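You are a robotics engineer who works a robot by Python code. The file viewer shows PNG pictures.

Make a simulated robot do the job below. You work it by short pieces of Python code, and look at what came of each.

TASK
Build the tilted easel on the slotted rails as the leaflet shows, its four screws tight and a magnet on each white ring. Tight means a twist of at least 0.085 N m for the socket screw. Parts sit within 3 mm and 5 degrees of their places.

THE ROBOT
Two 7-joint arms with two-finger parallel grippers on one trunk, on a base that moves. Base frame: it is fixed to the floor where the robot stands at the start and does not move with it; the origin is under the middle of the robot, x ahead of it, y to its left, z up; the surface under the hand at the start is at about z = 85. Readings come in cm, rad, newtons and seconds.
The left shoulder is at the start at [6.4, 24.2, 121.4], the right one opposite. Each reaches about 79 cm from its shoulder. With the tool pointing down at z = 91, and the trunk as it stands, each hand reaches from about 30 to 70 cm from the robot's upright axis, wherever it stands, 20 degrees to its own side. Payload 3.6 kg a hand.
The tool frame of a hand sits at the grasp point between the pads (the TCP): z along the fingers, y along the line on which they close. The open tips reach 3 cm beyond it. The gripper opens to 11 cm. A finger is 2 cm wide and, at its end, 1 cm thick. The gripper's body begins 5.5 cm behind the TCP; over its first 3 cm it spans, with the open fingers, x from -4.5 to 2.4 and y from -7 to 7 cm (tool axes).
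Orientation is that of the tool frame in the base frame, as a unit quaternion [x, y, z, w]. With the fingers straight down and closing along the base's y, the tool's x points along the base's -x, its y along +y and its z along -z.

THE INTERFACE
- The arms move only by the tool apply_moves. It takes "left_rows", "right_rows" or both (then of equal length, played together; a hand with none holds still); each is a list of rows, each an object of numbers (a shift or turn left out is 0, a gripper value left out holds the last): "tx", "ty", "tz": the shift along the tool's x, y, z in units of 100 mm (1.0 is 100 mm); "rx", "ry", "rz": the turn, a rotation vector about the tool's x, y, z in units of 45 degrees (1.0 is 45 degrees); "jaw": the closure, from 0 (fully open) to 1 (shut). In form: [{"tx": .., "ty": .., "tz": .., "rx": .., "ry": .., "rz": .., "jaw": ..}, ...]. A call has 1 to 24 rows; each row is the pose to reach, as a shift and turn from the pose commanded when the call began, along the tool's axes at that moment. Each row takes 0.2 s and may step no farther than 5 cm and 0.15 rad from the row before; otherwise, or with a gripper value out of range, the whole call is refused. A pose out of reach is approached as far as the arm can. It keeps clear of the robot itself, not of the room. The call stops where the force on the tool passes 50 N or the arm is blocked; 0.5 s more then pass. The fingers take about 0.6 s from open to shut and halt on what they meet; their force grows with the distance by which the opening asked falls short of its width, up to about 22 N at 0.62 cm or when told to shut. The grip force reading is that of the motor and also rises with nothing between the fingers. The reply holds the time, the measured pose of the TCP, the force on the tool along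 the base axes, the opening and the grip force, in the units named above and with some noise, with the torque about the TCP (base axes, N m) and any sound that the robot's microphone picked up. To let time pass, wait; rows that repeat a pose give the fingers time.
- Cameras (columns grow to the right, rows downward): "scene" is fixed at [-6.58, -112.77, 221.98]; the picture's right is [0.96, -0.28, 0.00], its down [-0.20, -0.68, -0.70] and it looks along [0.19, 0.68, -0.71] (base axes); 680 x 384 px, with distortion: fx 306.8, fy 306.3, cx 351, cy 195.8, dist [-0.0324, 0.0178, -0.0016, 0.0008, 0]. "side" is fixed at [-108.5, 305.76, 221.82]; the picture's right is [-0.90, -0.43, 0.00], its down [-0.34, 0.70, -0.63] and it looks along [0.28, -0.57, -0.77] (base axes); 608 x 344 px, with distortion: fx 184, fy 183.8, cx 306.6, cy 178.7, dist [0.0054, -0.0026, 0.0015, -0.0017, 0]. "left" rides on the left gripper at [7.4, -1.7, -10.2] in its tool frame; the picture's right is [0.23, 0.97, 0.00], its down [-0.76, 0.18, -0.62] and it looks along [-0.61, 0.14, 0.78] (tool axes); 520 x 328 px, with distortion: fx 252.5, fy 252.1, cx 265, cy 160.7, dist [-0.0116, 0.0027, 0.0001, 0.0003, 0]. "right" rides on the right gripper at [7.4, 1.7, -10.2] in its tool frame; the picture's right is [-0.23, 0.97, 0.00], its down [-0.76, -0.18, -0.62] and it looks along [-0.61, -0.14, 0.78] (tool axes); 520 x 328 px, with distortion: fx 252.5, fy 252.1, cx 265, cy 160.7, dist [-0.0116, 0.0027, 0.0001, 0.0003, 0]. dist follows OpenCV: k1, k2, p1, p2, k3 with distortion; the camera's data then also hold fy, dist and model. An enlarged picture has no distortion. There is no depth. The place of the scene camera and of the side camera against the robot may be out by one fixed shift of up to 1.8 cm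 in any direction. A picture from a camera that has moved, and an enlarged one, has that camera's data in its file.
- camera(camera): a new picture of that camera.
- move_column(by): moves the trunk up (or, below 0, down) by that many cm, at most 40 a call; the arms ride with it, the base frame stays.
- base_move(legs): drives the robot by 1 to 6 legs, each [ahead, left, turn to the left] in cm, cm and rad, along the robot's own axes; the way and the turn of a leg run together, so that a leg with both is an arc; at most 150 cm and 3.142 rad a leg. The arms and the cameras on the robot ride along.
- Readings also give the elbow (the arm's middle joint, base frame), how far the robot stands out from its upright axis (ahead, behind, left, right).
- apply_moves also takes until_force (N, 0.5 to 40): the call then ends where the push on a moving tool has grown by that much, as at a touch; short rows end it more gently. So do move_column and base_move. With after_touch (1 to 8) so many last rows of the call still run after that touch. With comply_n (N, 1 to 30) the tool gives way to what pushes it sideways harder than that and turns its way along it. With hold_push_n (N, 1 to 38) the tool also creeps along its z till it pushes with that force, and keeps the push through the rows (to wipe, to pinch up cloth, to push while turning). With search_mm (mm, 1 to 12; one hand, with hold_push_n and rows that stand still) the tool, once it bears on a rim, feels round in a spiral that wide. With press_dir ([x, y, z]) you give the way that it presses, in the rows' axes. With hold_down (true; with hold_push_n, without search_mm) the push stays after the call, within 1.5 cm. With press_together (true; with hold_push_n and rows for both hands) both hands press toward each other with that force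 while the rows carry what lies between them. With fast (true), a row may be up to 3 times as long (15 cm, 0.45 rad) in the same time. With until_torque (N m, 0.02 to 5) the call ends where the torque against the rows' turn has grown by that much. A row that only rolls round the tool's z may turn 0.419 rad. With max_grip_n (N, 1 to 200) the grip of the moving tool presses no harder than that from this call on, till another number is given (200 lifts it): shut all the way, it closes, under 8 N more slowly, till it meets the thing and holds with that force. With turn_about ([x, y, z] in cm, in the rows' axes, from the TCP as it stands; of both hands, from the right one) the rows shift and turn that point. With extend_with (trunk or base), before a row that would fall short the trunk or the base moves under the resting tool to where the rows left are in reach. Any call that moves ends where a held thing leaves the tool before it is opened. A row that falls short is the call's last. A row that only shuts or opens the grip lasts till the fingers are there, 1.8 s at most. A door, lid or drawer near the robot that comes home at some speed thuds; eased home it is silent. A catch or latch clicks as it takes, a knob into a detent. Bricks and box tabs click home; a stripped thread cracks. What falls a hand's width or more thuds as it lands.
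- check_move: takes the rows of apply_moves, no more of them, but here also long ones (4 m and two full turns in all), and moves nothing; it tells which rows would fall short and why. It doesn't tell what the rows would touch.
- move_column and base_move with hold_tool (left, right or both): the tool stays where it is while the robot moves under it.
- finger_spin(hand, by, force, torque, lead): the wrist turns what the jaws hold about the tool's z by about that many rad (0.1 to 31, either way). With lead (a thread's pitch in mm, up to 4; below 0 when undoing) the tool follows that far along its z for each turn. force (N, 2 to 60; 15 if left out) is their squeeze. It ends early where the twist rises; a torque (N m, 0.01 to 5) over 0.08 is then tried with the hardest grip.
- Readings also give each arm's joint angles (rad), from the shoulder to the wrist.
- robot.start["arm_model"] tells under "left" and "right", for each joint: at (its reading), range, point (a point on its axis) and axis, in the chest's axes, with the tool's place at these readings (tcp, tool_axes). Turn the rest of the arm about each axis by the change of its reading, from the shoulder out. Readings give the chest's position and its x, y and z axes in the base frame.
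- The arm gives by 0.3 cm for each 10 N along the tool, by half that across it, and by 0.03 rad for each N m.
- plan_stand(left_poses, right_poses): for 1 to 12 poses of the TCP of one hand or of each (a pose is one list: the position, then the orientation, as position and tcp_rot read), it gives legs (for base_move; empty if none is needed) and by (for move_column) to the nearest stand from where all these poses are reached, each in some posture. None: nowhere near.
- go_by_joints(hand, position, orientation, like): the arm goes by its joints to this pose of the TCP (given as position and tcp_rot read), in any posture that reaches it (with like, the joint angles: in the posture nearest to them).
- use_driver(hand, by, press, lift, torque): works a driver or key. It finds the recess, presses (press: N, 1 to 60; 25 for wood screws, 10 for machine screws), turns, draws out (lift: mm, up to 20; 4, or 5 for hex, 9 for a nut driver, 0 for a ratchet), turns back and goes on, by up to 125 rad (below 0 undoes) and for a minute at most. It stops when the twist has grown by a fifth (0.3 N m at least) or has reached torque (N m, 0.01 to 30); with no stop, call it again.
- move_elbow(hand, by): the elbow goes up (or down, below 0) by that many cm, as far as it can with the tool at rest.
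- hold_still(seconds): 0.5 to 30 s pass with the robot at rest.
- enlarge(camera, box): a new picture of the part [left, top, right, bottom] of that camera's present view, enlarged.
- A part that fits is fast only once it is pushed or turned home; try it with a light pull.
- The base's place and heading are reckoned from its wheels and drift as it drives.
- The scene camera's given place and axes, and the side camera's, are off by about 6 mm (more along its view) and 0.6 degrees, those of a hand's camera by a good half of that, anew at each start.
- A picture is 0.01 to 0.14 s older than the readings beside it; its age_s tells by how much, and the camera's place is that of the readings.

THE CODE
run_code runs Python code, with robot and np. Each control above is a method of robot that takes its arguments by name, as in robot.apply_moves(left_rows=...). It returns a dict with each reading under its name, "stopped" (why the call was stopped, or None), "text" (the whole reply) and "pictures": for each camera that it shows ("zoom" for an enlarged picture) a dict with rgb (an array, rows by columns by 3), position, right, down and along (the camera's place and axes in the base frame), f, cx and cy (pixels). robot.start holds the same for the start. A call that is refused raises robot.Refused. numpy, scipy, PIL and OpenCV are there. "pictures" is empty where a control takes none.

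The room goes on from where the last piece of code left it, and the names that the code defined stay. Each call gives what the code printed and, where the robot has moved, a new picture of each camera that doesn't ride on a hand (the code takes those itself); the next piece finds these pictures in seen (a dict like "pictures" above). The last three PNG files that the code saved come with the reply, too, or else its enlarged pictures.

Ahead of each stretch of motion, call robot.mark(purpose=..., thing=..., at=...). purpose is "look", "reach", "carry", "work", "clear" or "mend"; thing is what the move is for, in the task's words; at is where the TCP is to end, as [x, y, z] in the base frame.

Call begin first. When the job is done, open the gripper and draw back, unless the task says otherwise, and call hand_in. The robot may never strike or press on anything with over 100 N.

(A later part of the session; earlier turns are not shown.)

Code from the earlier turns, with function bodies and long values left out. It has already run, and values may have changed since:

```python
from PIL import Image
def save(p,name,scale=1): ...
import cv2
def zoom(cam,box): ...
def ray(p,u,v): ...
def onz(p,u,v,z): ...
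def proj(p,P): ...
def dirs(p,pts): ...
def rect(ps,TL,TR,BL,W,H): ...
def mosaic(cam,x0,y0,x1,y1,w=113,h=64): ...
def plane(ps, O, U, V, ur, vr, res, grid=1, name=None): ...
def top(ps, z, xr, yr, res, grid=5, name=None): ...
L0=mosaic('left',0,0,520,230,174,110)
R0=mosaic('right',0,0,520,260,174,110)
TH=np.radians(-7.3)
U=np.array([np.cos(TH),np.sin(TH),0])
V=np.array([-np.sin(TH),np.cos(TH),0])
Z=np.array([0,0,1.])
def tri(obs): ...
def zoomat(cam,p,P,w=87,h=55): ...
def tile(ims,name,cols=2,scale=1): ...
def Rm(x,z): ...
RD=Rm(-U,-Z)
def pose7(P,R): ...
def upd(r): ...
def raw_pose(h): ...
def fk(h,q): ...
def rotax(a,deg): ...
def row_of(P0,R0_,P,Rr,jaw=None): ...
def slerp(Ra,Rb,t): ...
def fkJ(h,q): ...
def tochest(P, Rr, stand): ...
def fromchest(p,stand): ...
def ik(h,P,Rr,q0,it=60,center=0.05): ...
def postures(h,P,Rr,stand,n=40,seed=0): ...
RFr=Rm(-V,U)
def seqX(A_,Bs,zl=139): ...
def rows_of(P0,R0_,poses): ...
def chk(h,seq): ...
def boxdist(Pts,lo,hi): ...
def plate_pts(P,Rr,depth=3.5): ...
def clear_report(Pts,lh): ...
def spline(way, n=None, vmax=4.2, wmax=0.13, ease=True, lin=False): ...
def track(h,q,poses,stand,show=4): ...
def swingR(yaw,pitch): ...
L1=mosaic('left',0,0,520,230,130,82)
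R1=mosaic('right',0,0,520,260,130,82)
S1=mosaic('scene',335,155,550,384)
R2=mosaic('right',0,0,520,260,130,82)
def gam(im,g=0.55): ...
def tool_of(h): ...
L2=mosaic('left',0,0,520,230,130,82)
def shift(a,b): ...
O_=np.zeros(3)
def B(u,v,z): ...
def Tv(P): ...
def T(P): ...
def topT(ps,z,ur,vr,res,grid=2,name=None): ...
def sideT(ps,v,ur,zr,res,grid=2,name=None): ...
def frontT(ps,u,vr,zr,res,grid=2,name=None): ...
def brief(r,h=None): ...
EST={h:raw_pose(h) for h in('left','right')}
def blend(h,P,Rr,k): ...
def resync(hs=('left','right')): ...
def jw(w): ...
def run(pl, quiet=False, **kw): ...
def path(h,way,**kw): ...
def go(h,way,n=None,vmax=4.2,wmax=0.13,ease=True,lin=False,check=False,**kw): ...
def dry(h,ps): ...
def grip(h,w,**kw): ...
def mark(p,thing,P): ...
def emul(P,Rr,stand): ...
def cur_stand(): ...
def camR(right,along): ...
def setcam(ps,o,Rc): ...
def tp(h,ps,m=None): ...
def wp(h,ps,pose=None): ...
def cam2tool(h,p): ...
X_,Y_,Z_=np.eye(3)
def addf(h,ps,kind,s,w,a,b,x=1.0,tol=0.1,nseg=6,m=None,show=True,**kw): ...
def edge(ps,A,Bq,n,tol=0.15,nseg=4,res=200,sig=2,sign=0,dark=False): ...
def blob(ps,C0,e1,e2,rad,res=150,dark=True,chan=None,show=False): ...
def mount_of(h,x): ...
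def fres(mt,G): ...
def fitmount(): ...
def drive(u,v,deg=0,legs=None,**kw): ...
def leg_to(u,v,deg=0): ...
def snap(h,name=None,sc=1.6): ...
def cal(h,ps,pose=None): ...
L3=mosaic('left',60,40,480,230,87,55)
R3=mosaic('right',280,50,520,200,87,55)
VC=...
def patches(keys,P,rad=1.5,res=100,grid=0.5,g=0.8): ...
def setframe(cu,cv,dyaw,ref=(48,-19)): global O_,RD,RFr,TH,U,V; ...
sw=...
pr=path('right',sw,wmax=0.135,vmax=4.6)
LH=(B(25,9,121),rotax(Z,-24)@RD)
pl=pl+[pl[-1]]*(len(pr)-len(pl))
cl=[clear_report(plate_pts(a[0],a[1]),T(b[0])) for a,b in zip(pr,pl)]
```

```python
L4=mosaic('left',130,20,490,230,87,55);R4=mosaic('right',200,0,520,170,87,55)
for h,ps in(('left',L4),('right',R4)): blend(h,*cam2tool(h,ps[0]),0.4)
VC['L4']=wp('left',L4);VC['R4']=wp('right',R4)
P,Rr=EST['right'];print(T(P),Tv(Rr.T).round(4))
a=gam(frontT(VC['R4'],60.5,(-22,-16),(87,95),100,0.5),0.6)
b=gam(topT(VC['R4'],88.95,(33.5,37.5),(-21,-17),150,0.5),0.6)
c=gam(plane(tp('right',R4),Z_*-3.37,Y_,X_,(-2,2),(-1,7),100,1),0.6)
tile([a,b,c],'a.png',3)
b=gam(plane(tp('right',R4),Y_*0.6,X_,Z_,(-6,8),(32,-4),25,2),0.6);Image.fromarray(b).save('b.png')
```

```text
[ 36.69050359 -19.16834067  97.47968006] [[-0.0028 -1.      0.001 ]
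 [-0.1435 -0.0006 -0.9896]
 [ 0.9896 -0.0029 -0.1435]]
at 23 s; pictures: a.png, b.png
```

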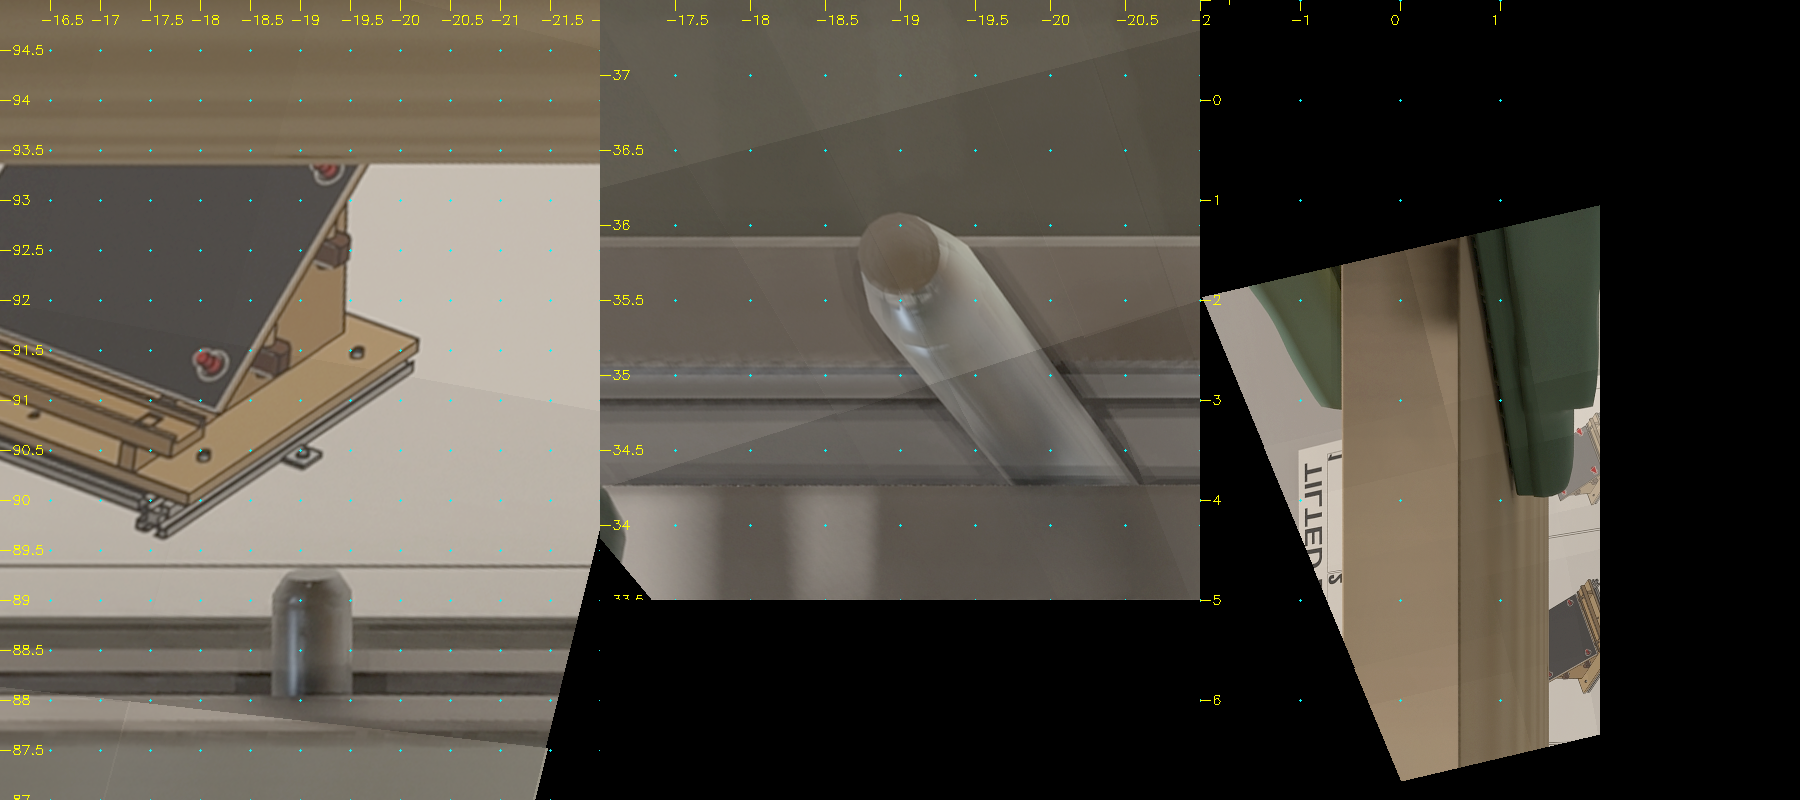

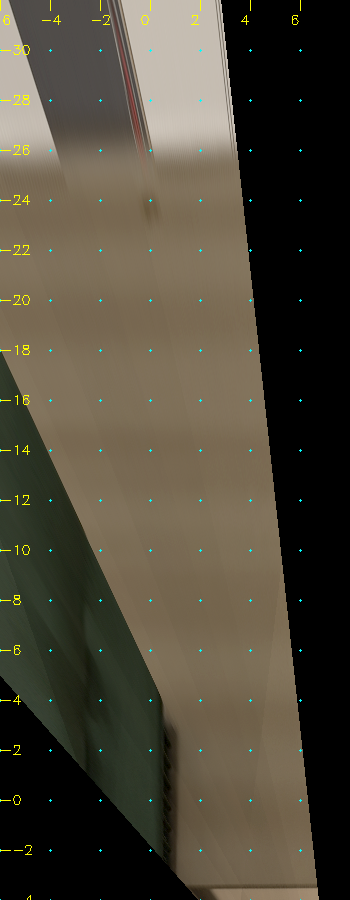

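```python
def cyl_range(ps,Pg,dia,z0,z1,tol=0.2,show=None):
    o=ps[0]['position'];d=Pg-o;d[2]=0;D=np.linalg.norm(d);d/=D;n=np.cross(Z,d)
    es=[]
    for s in(-1,1):
        A=np.array([Pg[0],Pg[1],z0])+n*s*dia/2;pts,ds=edge(ps,A,A+Z*(z1-z0),n,tol,3);es.append(np.median(ds)+s*dia/2);print('  ds',ds.round(3))
    a0,a1=np.arctan(es[0]/D),np.arctan(es[1]/D);Rg=dia/2/np.sin((a1-a0)/2);am=(a0+a1)/2
    if show: Image.fromarray(gam(plane(ps,np.array([Pg[0],Pg[1],0]),-n,Z,(-1.5,1.5),(z1+1.5,z0-1),200,0.5),0.6)).save(show)
    return o+Rg*(d*np.cos(am)+n*np.sin(am))
print(T(cyl_range(VC['R4'],B(35.5,-19.2,88),0.8,88.0,88.8,show='a.png')))
print(T(cyl_range(VC['R4'],B(60.5,-19.1,88),0.8,88.2,88.9,show='b.png')))
print(T(VC['R4'][0]['position']))
tile([gam(topT(VC['R4'],88.0,(32,64),(-24,0),30,1),0.6),gam(topT(VC['L4'],88.0,(30,62),(-14,10),30,1),0.8)],'c.png',2)
```

```text
ds [-0.013 -0.014 -0.016]
  ds [-0.026 -0.026 -0.026]
[ 35.65582041 -19.10532223  97.2811121 ]
  ds [ 0.144 -0.011 -0.01 ]
  ds [-0.2   -0.199 -0.02 ]
[ 71.08715185 -17.01074284  97.2811121 ]
[ 26.31856736 -26.29689012  97.2811121 ]
at 23 s; pictures: a.png, b.png, c.png
```

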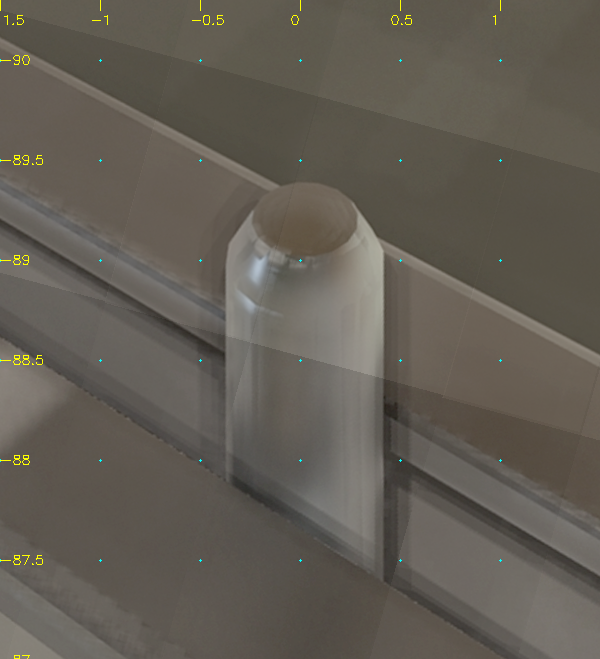

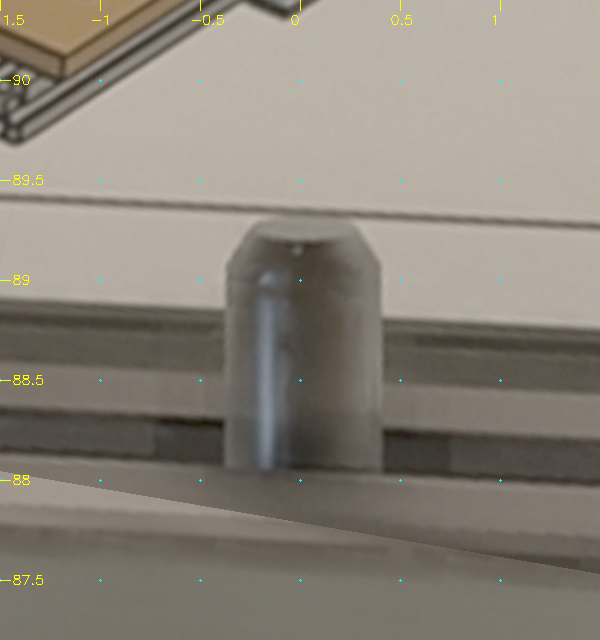

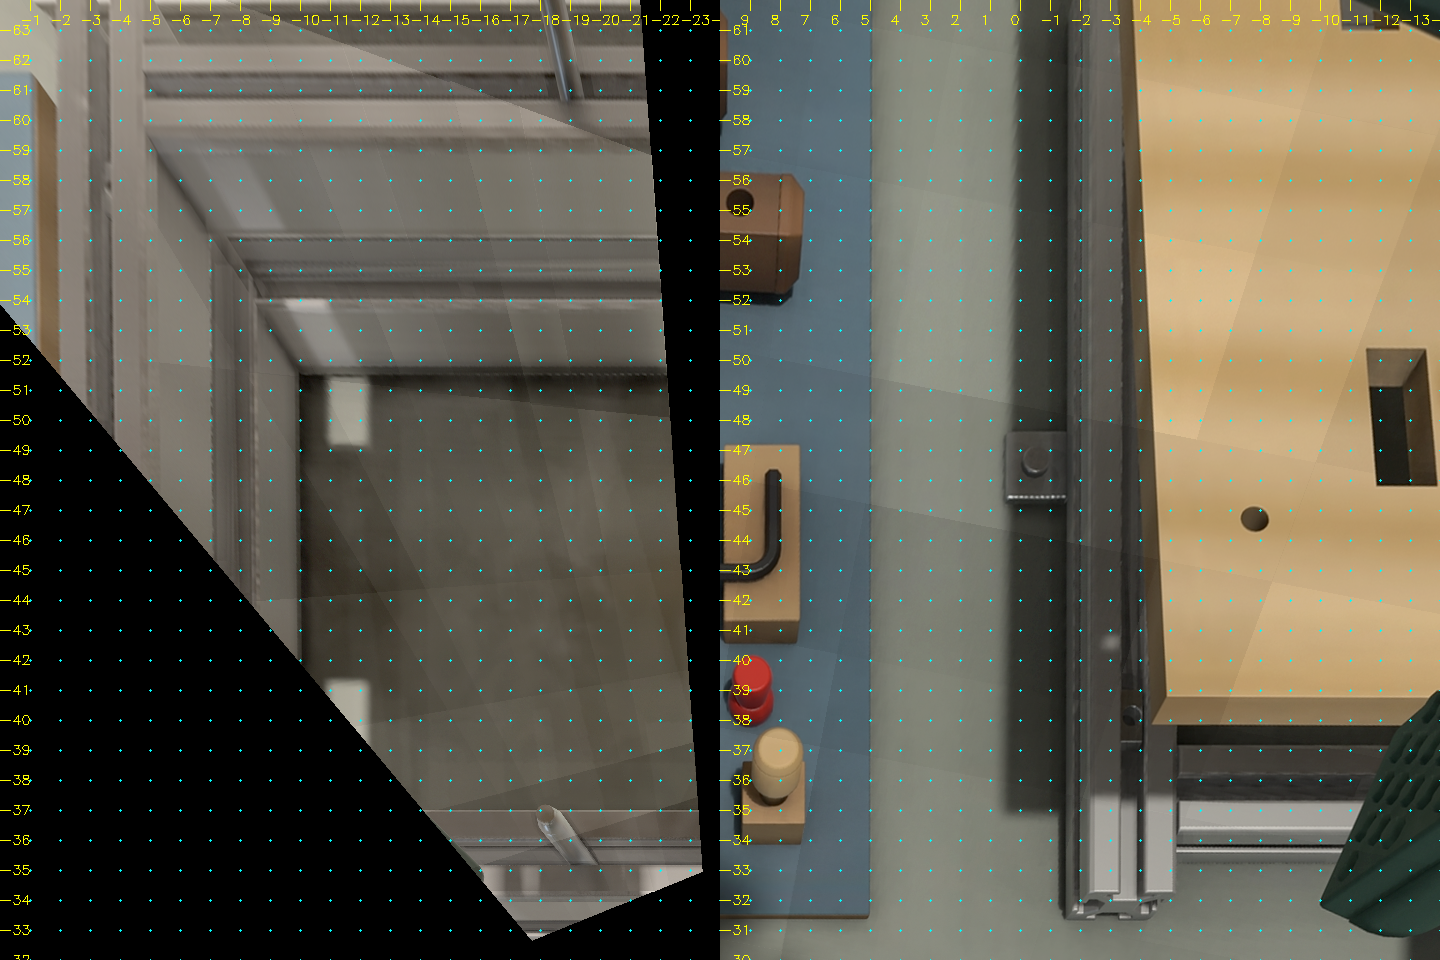

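```python
P,Rr=EST['right'];R2_=rotax(Z,0.39)@Rr
r=go('right',[(P+0.07*U-0.025*V-3.8*Z,R2_)],vmax=1.2)
R5=mosaic('right',200,0,520,200,87,55)
VC['R5']=wp('right',R5)
P,Rr=EST['right'];print(T(P),Tv(Rr.T).round(4),T(cam2tool('right',R5[0])[0]),'hole',T(P+Rr@np.array([0,0.6,24.13])))
a=gam(frontT(VC['R5'],60.5,(-21,-17),(87.5,91.5),160,0.5),0.6)
b=gam(topT(VC['R5'],89.2,(33.5,37.5),(-21,-17),160,0.5),0.6)
tile([a,b],'a.png',2)
print(T(cyl_range(VC['R5'],B(35.5,-19.2,88),0.79,88.2,88.8,tol=.15)),T(VC['R5'][0]['position']))
```

```text
t=24.1 stopped=None
  right T[ 36.64 -19.18  93.76] z[ 0.991  0.002 -0.137] x[ 0.003 -1.     0.008] F[ 0.5 -0.3 -8.3] M[-0.    0.88  0.02] w=1.21 g=22.1 q=[ 1.45  0.01 -2.08  1.13  0.28 -1.39  0.95]
  right joints allow a turn about the tool's z of: [3.142, -4.189]
[ 36.71254996 -19.18803729  93.71180804] [[ 0.0035 -1.      0.0037]
 [-0.1411 -0.0042 -0.99  ]
 [ 0.99    0.0029 -0.1411]] [ 36.70932817 -19.33069599  93.86979831] hole [ 60.51640452 -19.11942478  89.71322074]
  ds [-0.009 -0.011 -0.012]
  ds [-0.006 -0.007 -0.009]
[ 35.46675199 -19.23792681  93.50758961] [ 26.38656268 -26.38282633  93.50758961]
at 24 s; pictures: scene, side, a.png
```

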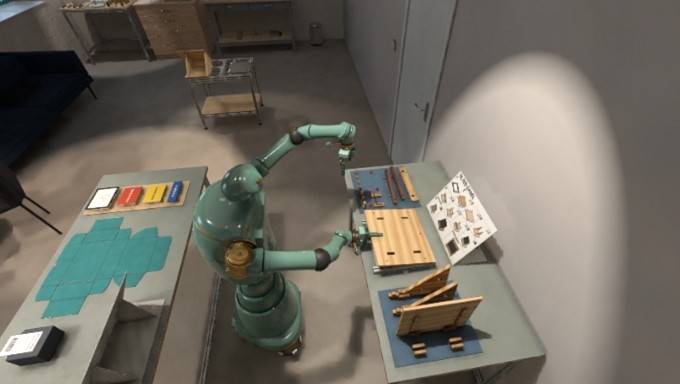

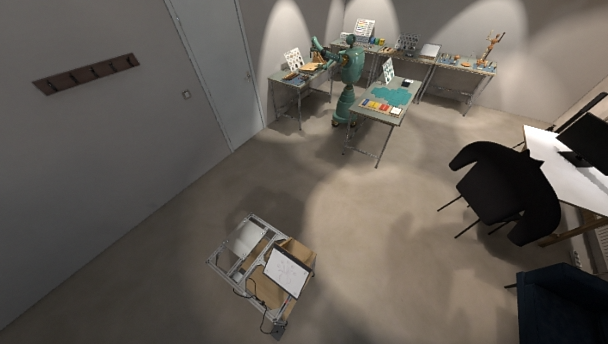

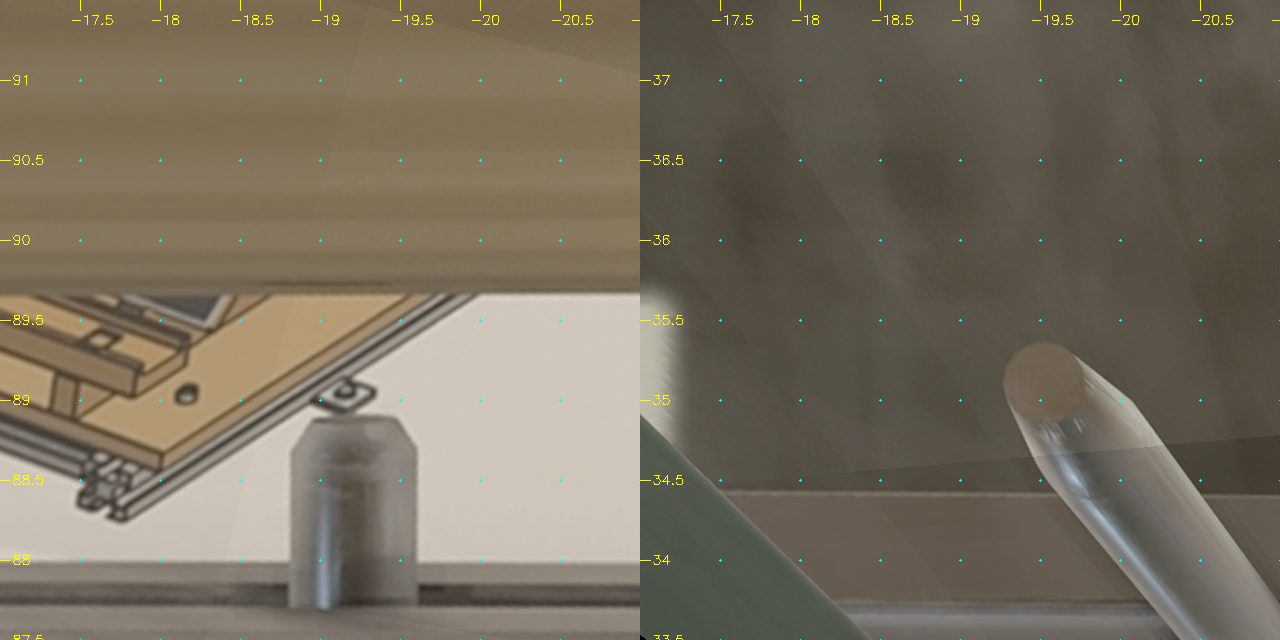

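```python
P,Rr=EST['right'];R2_=rotax(U,0.35)@Rr
Pa=P-0.05*U-0.09*V
r=go('right',[(Pa-0.6*Z,R2_),(Pa-2.05*Z,R2_)],vmax=0.4)
def farlook():
    global R5,SZ
    R5=mosaic('right',200,0,520,200,87,55);VC['R5']=wp('right',R5)
    a=gam(frontT(VC['R5'],60.5,(-21,-17),(86.5,90.5),130,0.5),0.6)
    b=gam(frontT(VC['R5'],35.5,(-21,-17),(87.5,91.5),130,0.5),0.6)
    SZ=[zoomat('scene',robot.start['pictures']['scene'],B(59.5,-19,89.5),113,64)]
    c=topT(SZ,89.5,(57.5,61.5),(-21,-17),130,0.5)
    tile([a,b,c],'a.png',3);save(SZ[0],'b.png',2)
farlook()
```

```text
t=26.0 stopped=None
  right T[ 36.73 -19.44  91.79] z[ 0.993  0.005 -0.121] x[ 0.005 -1.    -0.   ] F[ 0.7  0.1 -3.1] M[-0.27  0.24  0.08] w=1.21 g=21.0 q=[ 1.4  -0.02 -2.1   1.05  0.22 -1.37  0.99]
  right joints allow a turn about the tool's z of: [3.142, -4.189]
at 26 s; pictures: scene, side, a.png, b.png
```

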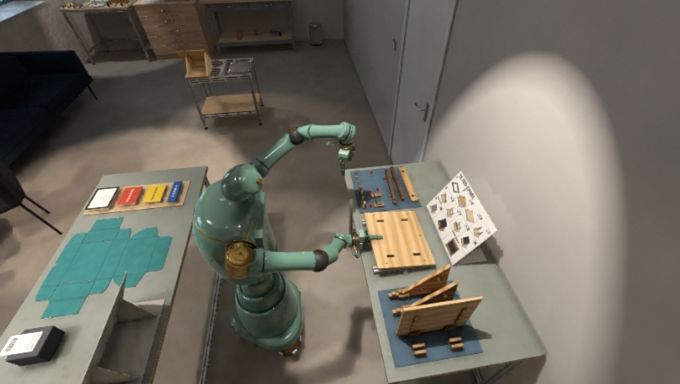

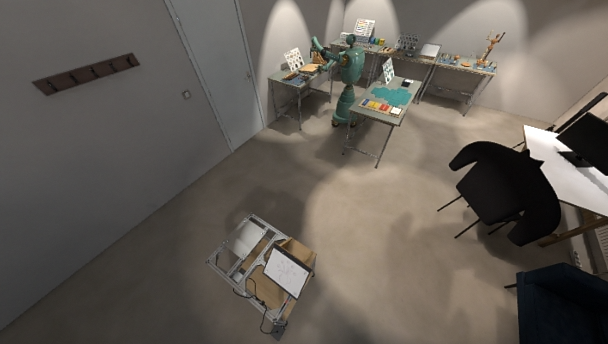

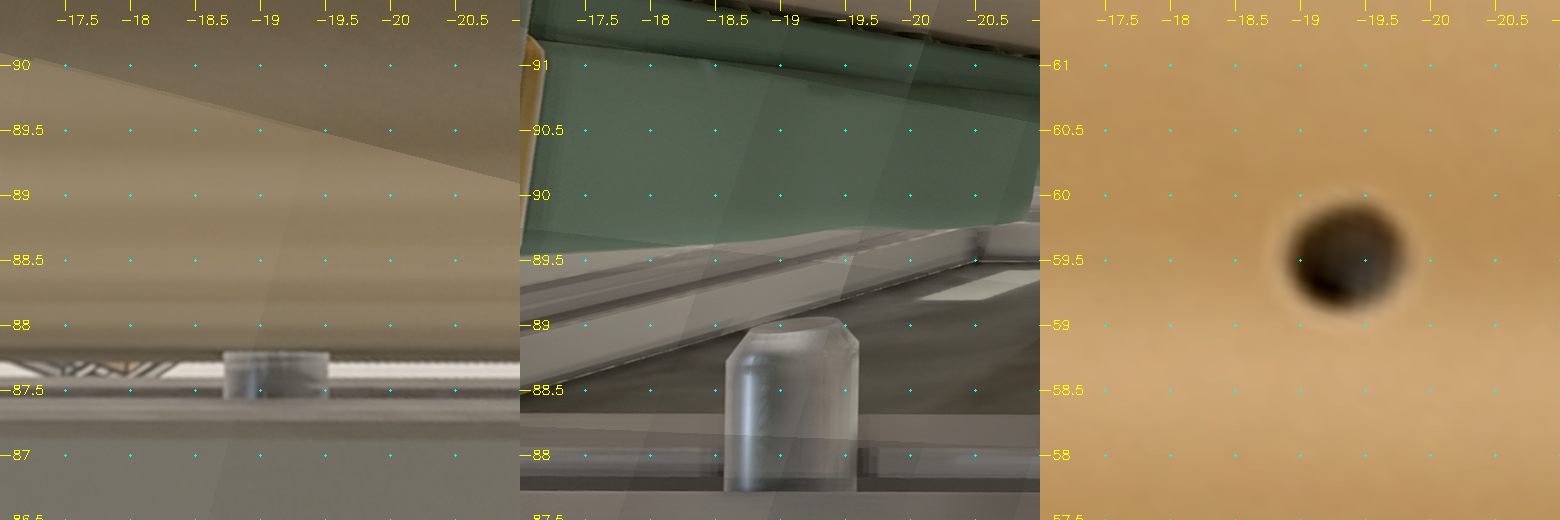

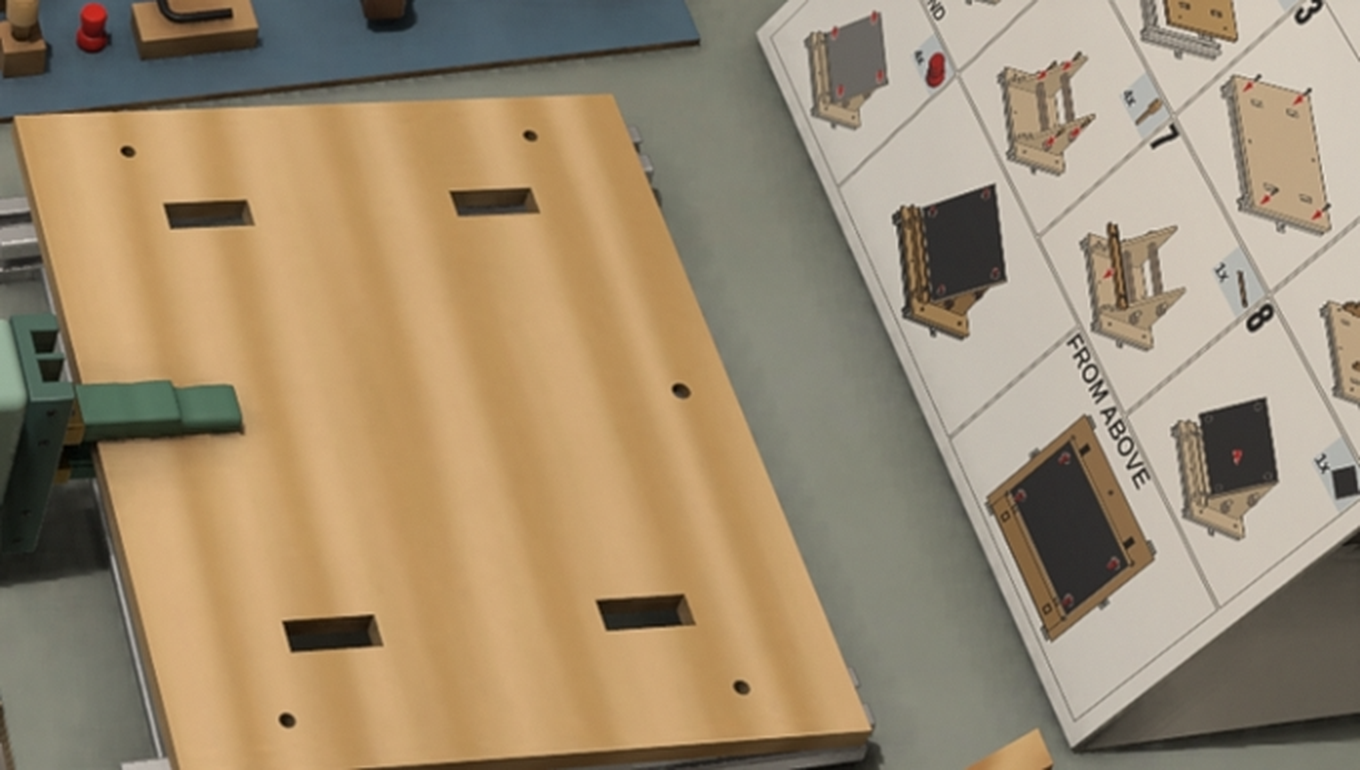

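```python
P,Rr=EST['right'];print(T(P),Tv(Rr.T).round(4))
Rl=swingR(90,83)
d=Rl[:,2]
Pa=P+0.22*Z+0.05*V
pl=[(Pa,Rl,jw(1.75)),(Pa,Rl,jw(1.75))]+[(Pa-d*s,Rl,jw(1.75)) for s in(0.4,1.2,2.1,3.0,3.9,4.7,5.2,5.45)]
r=run({'right':pl})
R6=mosaic('right',200,0,480,200,87,55);VC['R6']=wp('right',R6)
P,Rr=EST['right']
a=gam(plane(tp('right',R6),Y_*0.87,X_,Z_,(-3,4),(9,0),90,1),0.6)
b=gam(frontT(VC['R6'],35.5,(-22,-16),(86.5,93),120,0.5),0.6)
tile([a,b],'a.png',2)
SZ=[zoomat('scene',robot.start['pictures']['scene'],B(42,-19,89.5),113,64)];save(SZ[0],'b.png',2)
```

```text
[ 36.67291041 -19.30252217  91.68103683] [[ 0.0038 -1.     -0.0021]
 [-0.1381  0.0015 -0.9904]
 [ 0.9904  0.004  -0.1381]]
t=28.4 stopped=None
  right T[ 31.24 -19.38  92.72] z[ 0.992  0.003 -0.127] x[ 0.003 -1.     0.   ] F[ 1.5  0.5 -3.5] M[-0.02  0.08 -0.01] w=1.90 g=1.8 q=[ 1.37  0.08 -2.02  1.34  0.26 -1.62  0.99]
  right joints allow a turn about the tool's z of: [3.142, -4.363]
at 28 s; pictures: scene, side, a.png, b.png
```

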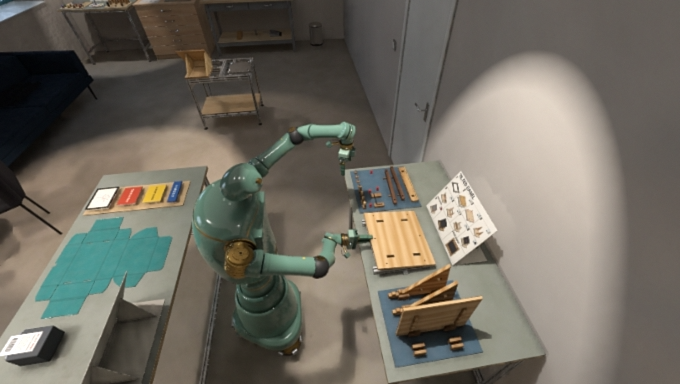

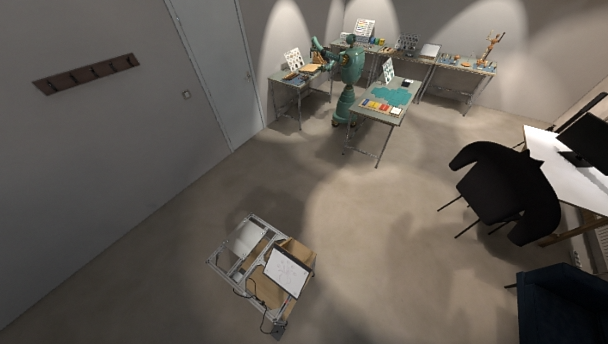

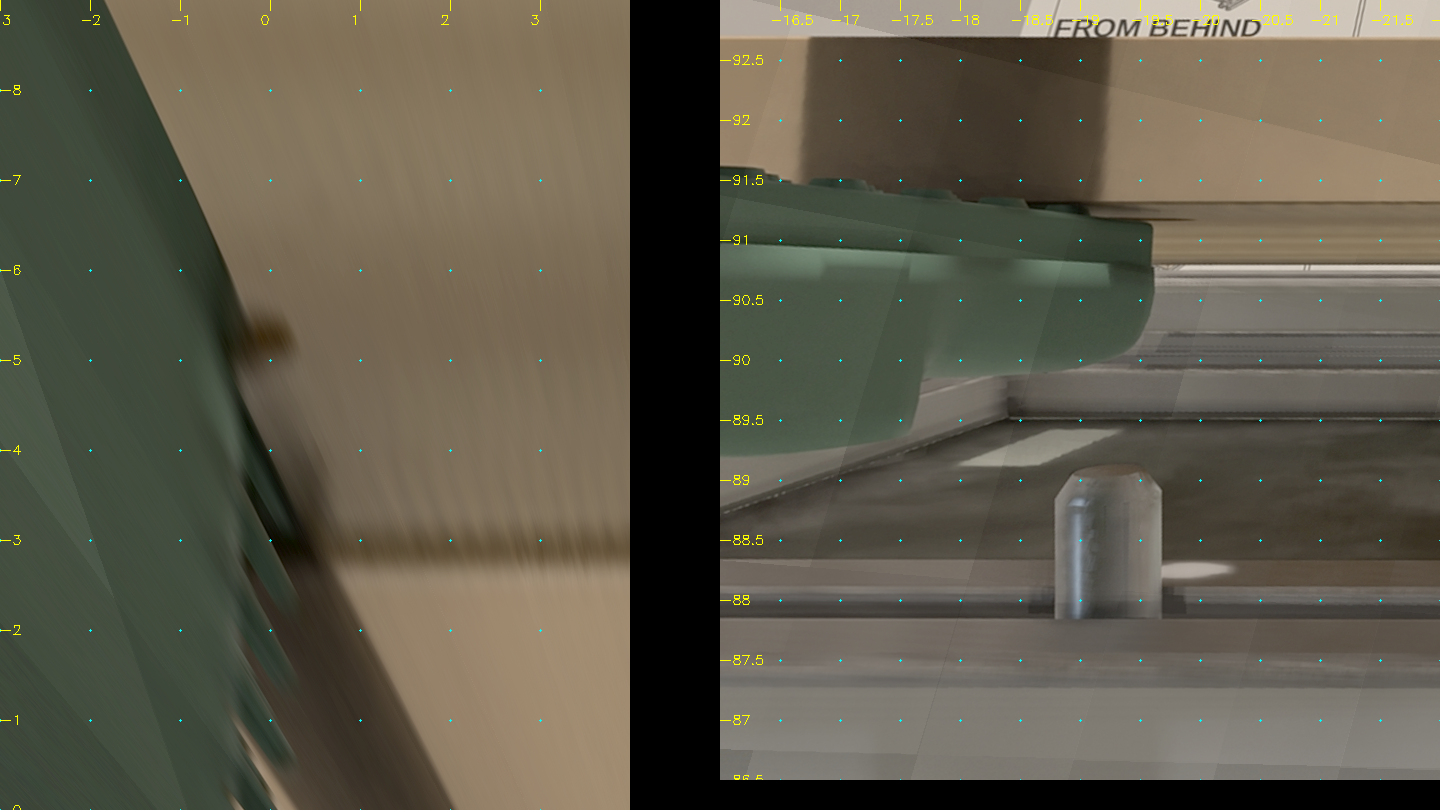

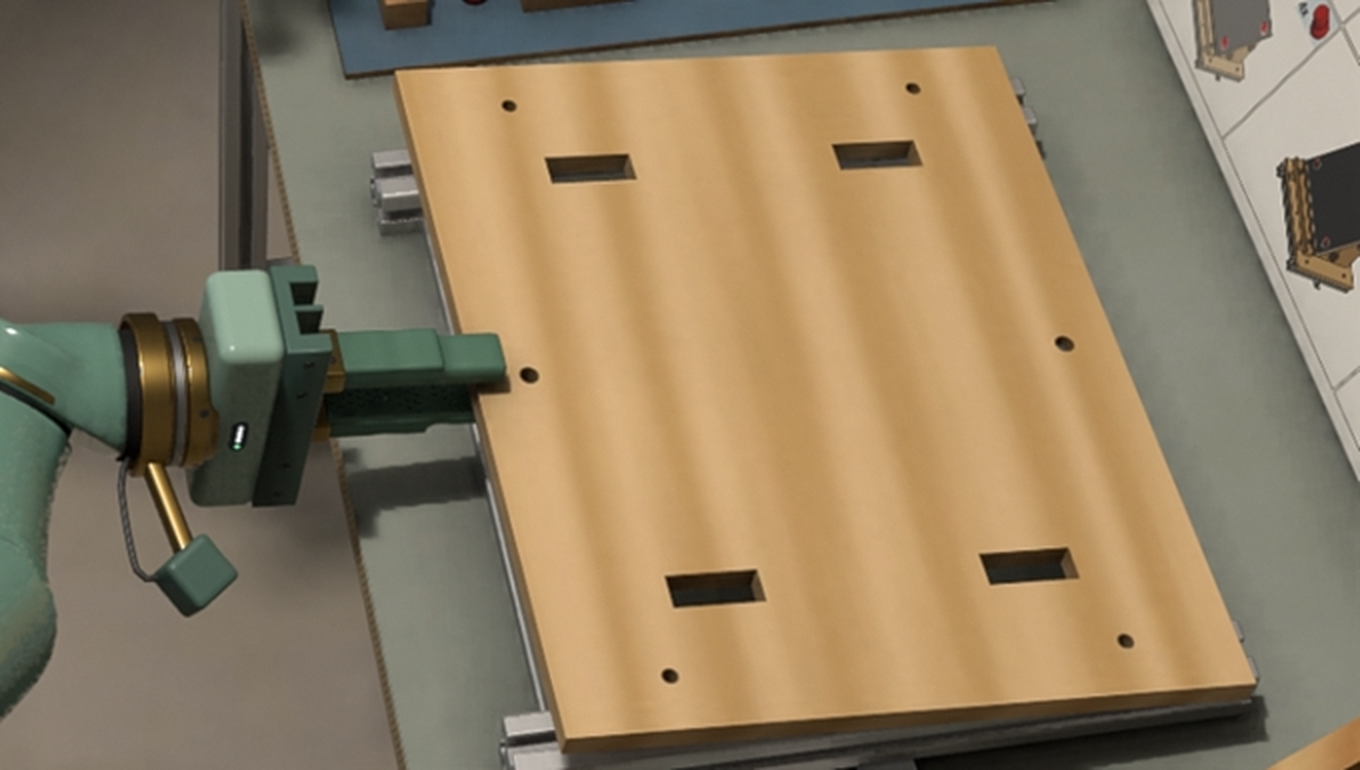

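```python
P,Rr=EST['right'];print(T(P))
u0,v0,z0=T(P)
r=go('right',[(B(u0-0.3,v0+0.1,z0-1.8),swingR(90,85)),(B(u0-0.45,v0+0.1,z0-4.05),swingR(90,87))],vmax=0.5,until_force=7)
R6=mosaic('right',200,0,480,200,87,55);VC['R6']=wp('right',R6)
b=gam(frontT(VC['R6'],33.0,(-23,-15),(85,91),120,0.5),0.6);Image.fromarray(b).save('a.png')
SZ=[zoomat('scene',robot.start['pictures']['scene'],B(45,-19,89.5),113,64)];save(SZ[0],'b.png',2)
```

```text
[ 31.25299681 -19.30350849  92.62713485]
t=31.3 stopped=None
  right T[ 30.71 -19.26  88.5 ] z[ 0.999  0.002 -0.049] x[ 0.002 -1.    -0.   ] F[1.1 0.1 0.6] M[ 0.   -0.03  0.01] w=1.82 g=0.3 q=[ 1.26  0.01 -2.09  1.16  0.13 -1.62  1.11]
  right joints allow a turn about the tool's z of: [2.793, -4.363]
at 31 s; pictures: scene, side, a.png, b.png
```

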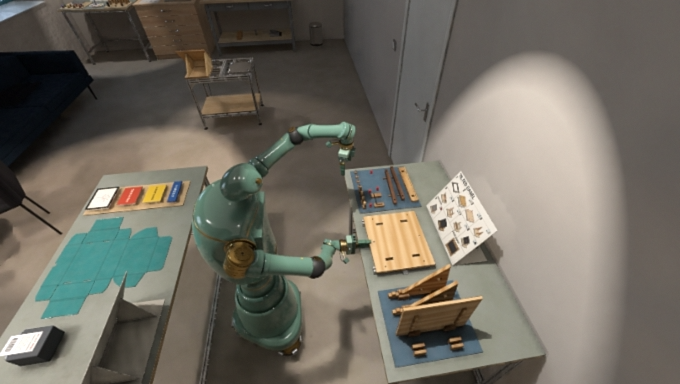

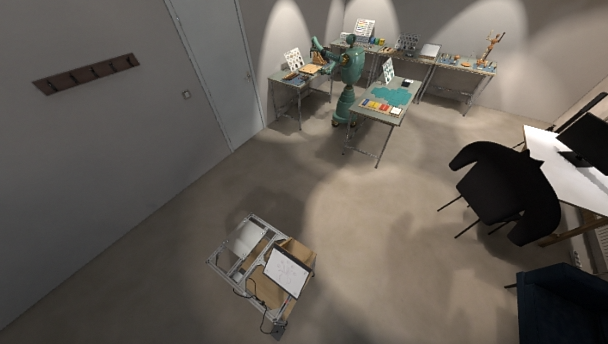

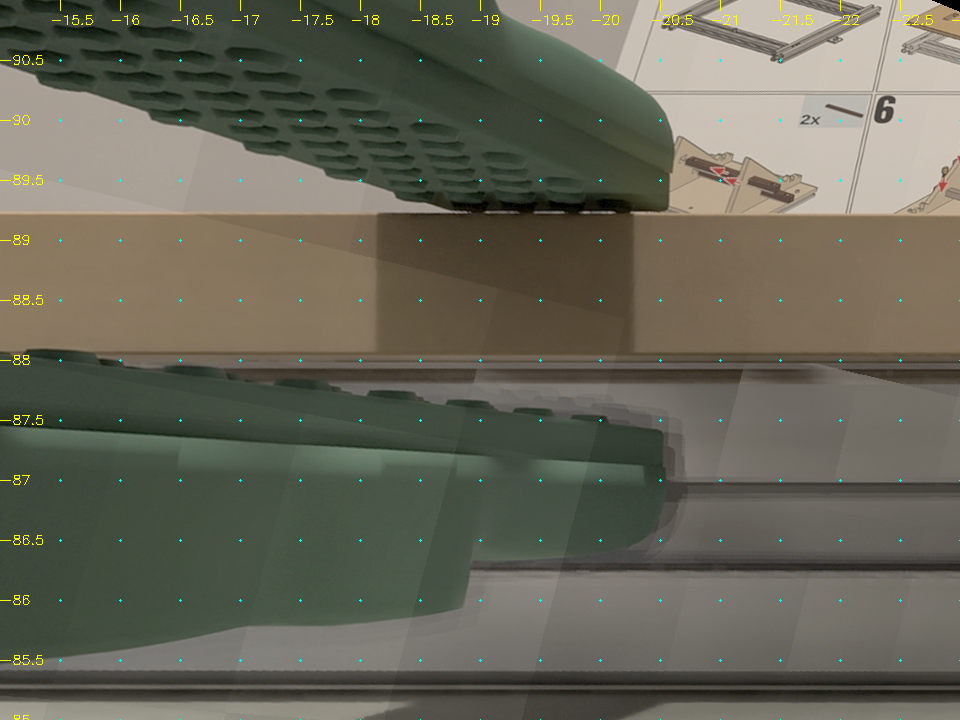

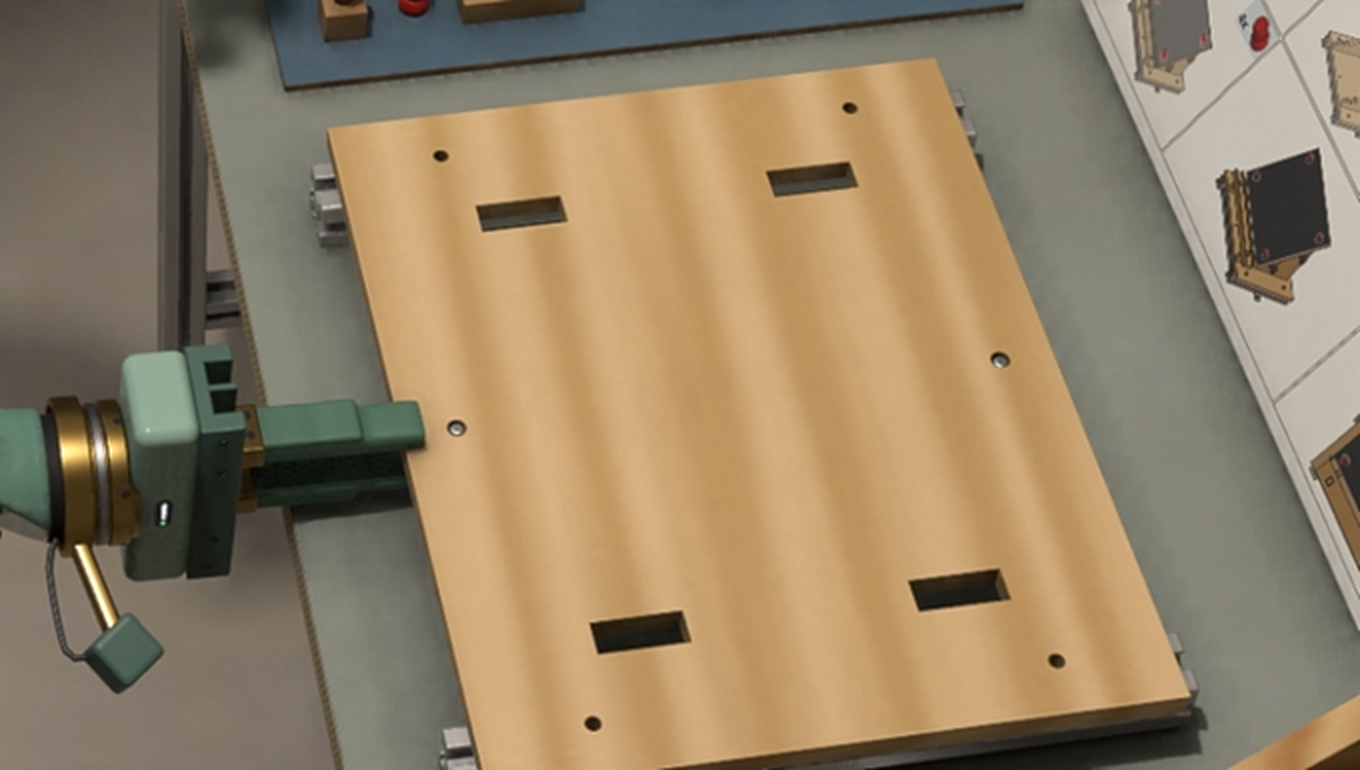

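```python
topT(VC['L4'],88.0,(30,52),(4,46),38,1,'a.png');topT(VC['L3'],88.0,(30,52),(4,46),38,1,'b.png')
frontT(VC['L4'],35.3,(4,46),(84,94),38,1,'c.png');print(T(VC['L4'][0]['position']),T(VC['L3'][0]['position']))
```

```text
[ 17.67945972  10.21758384 131.10007511] [  9.62089969  -8.01041245 134.22792679]
at 31 s; pictures: a.png, b.png, c.png
```

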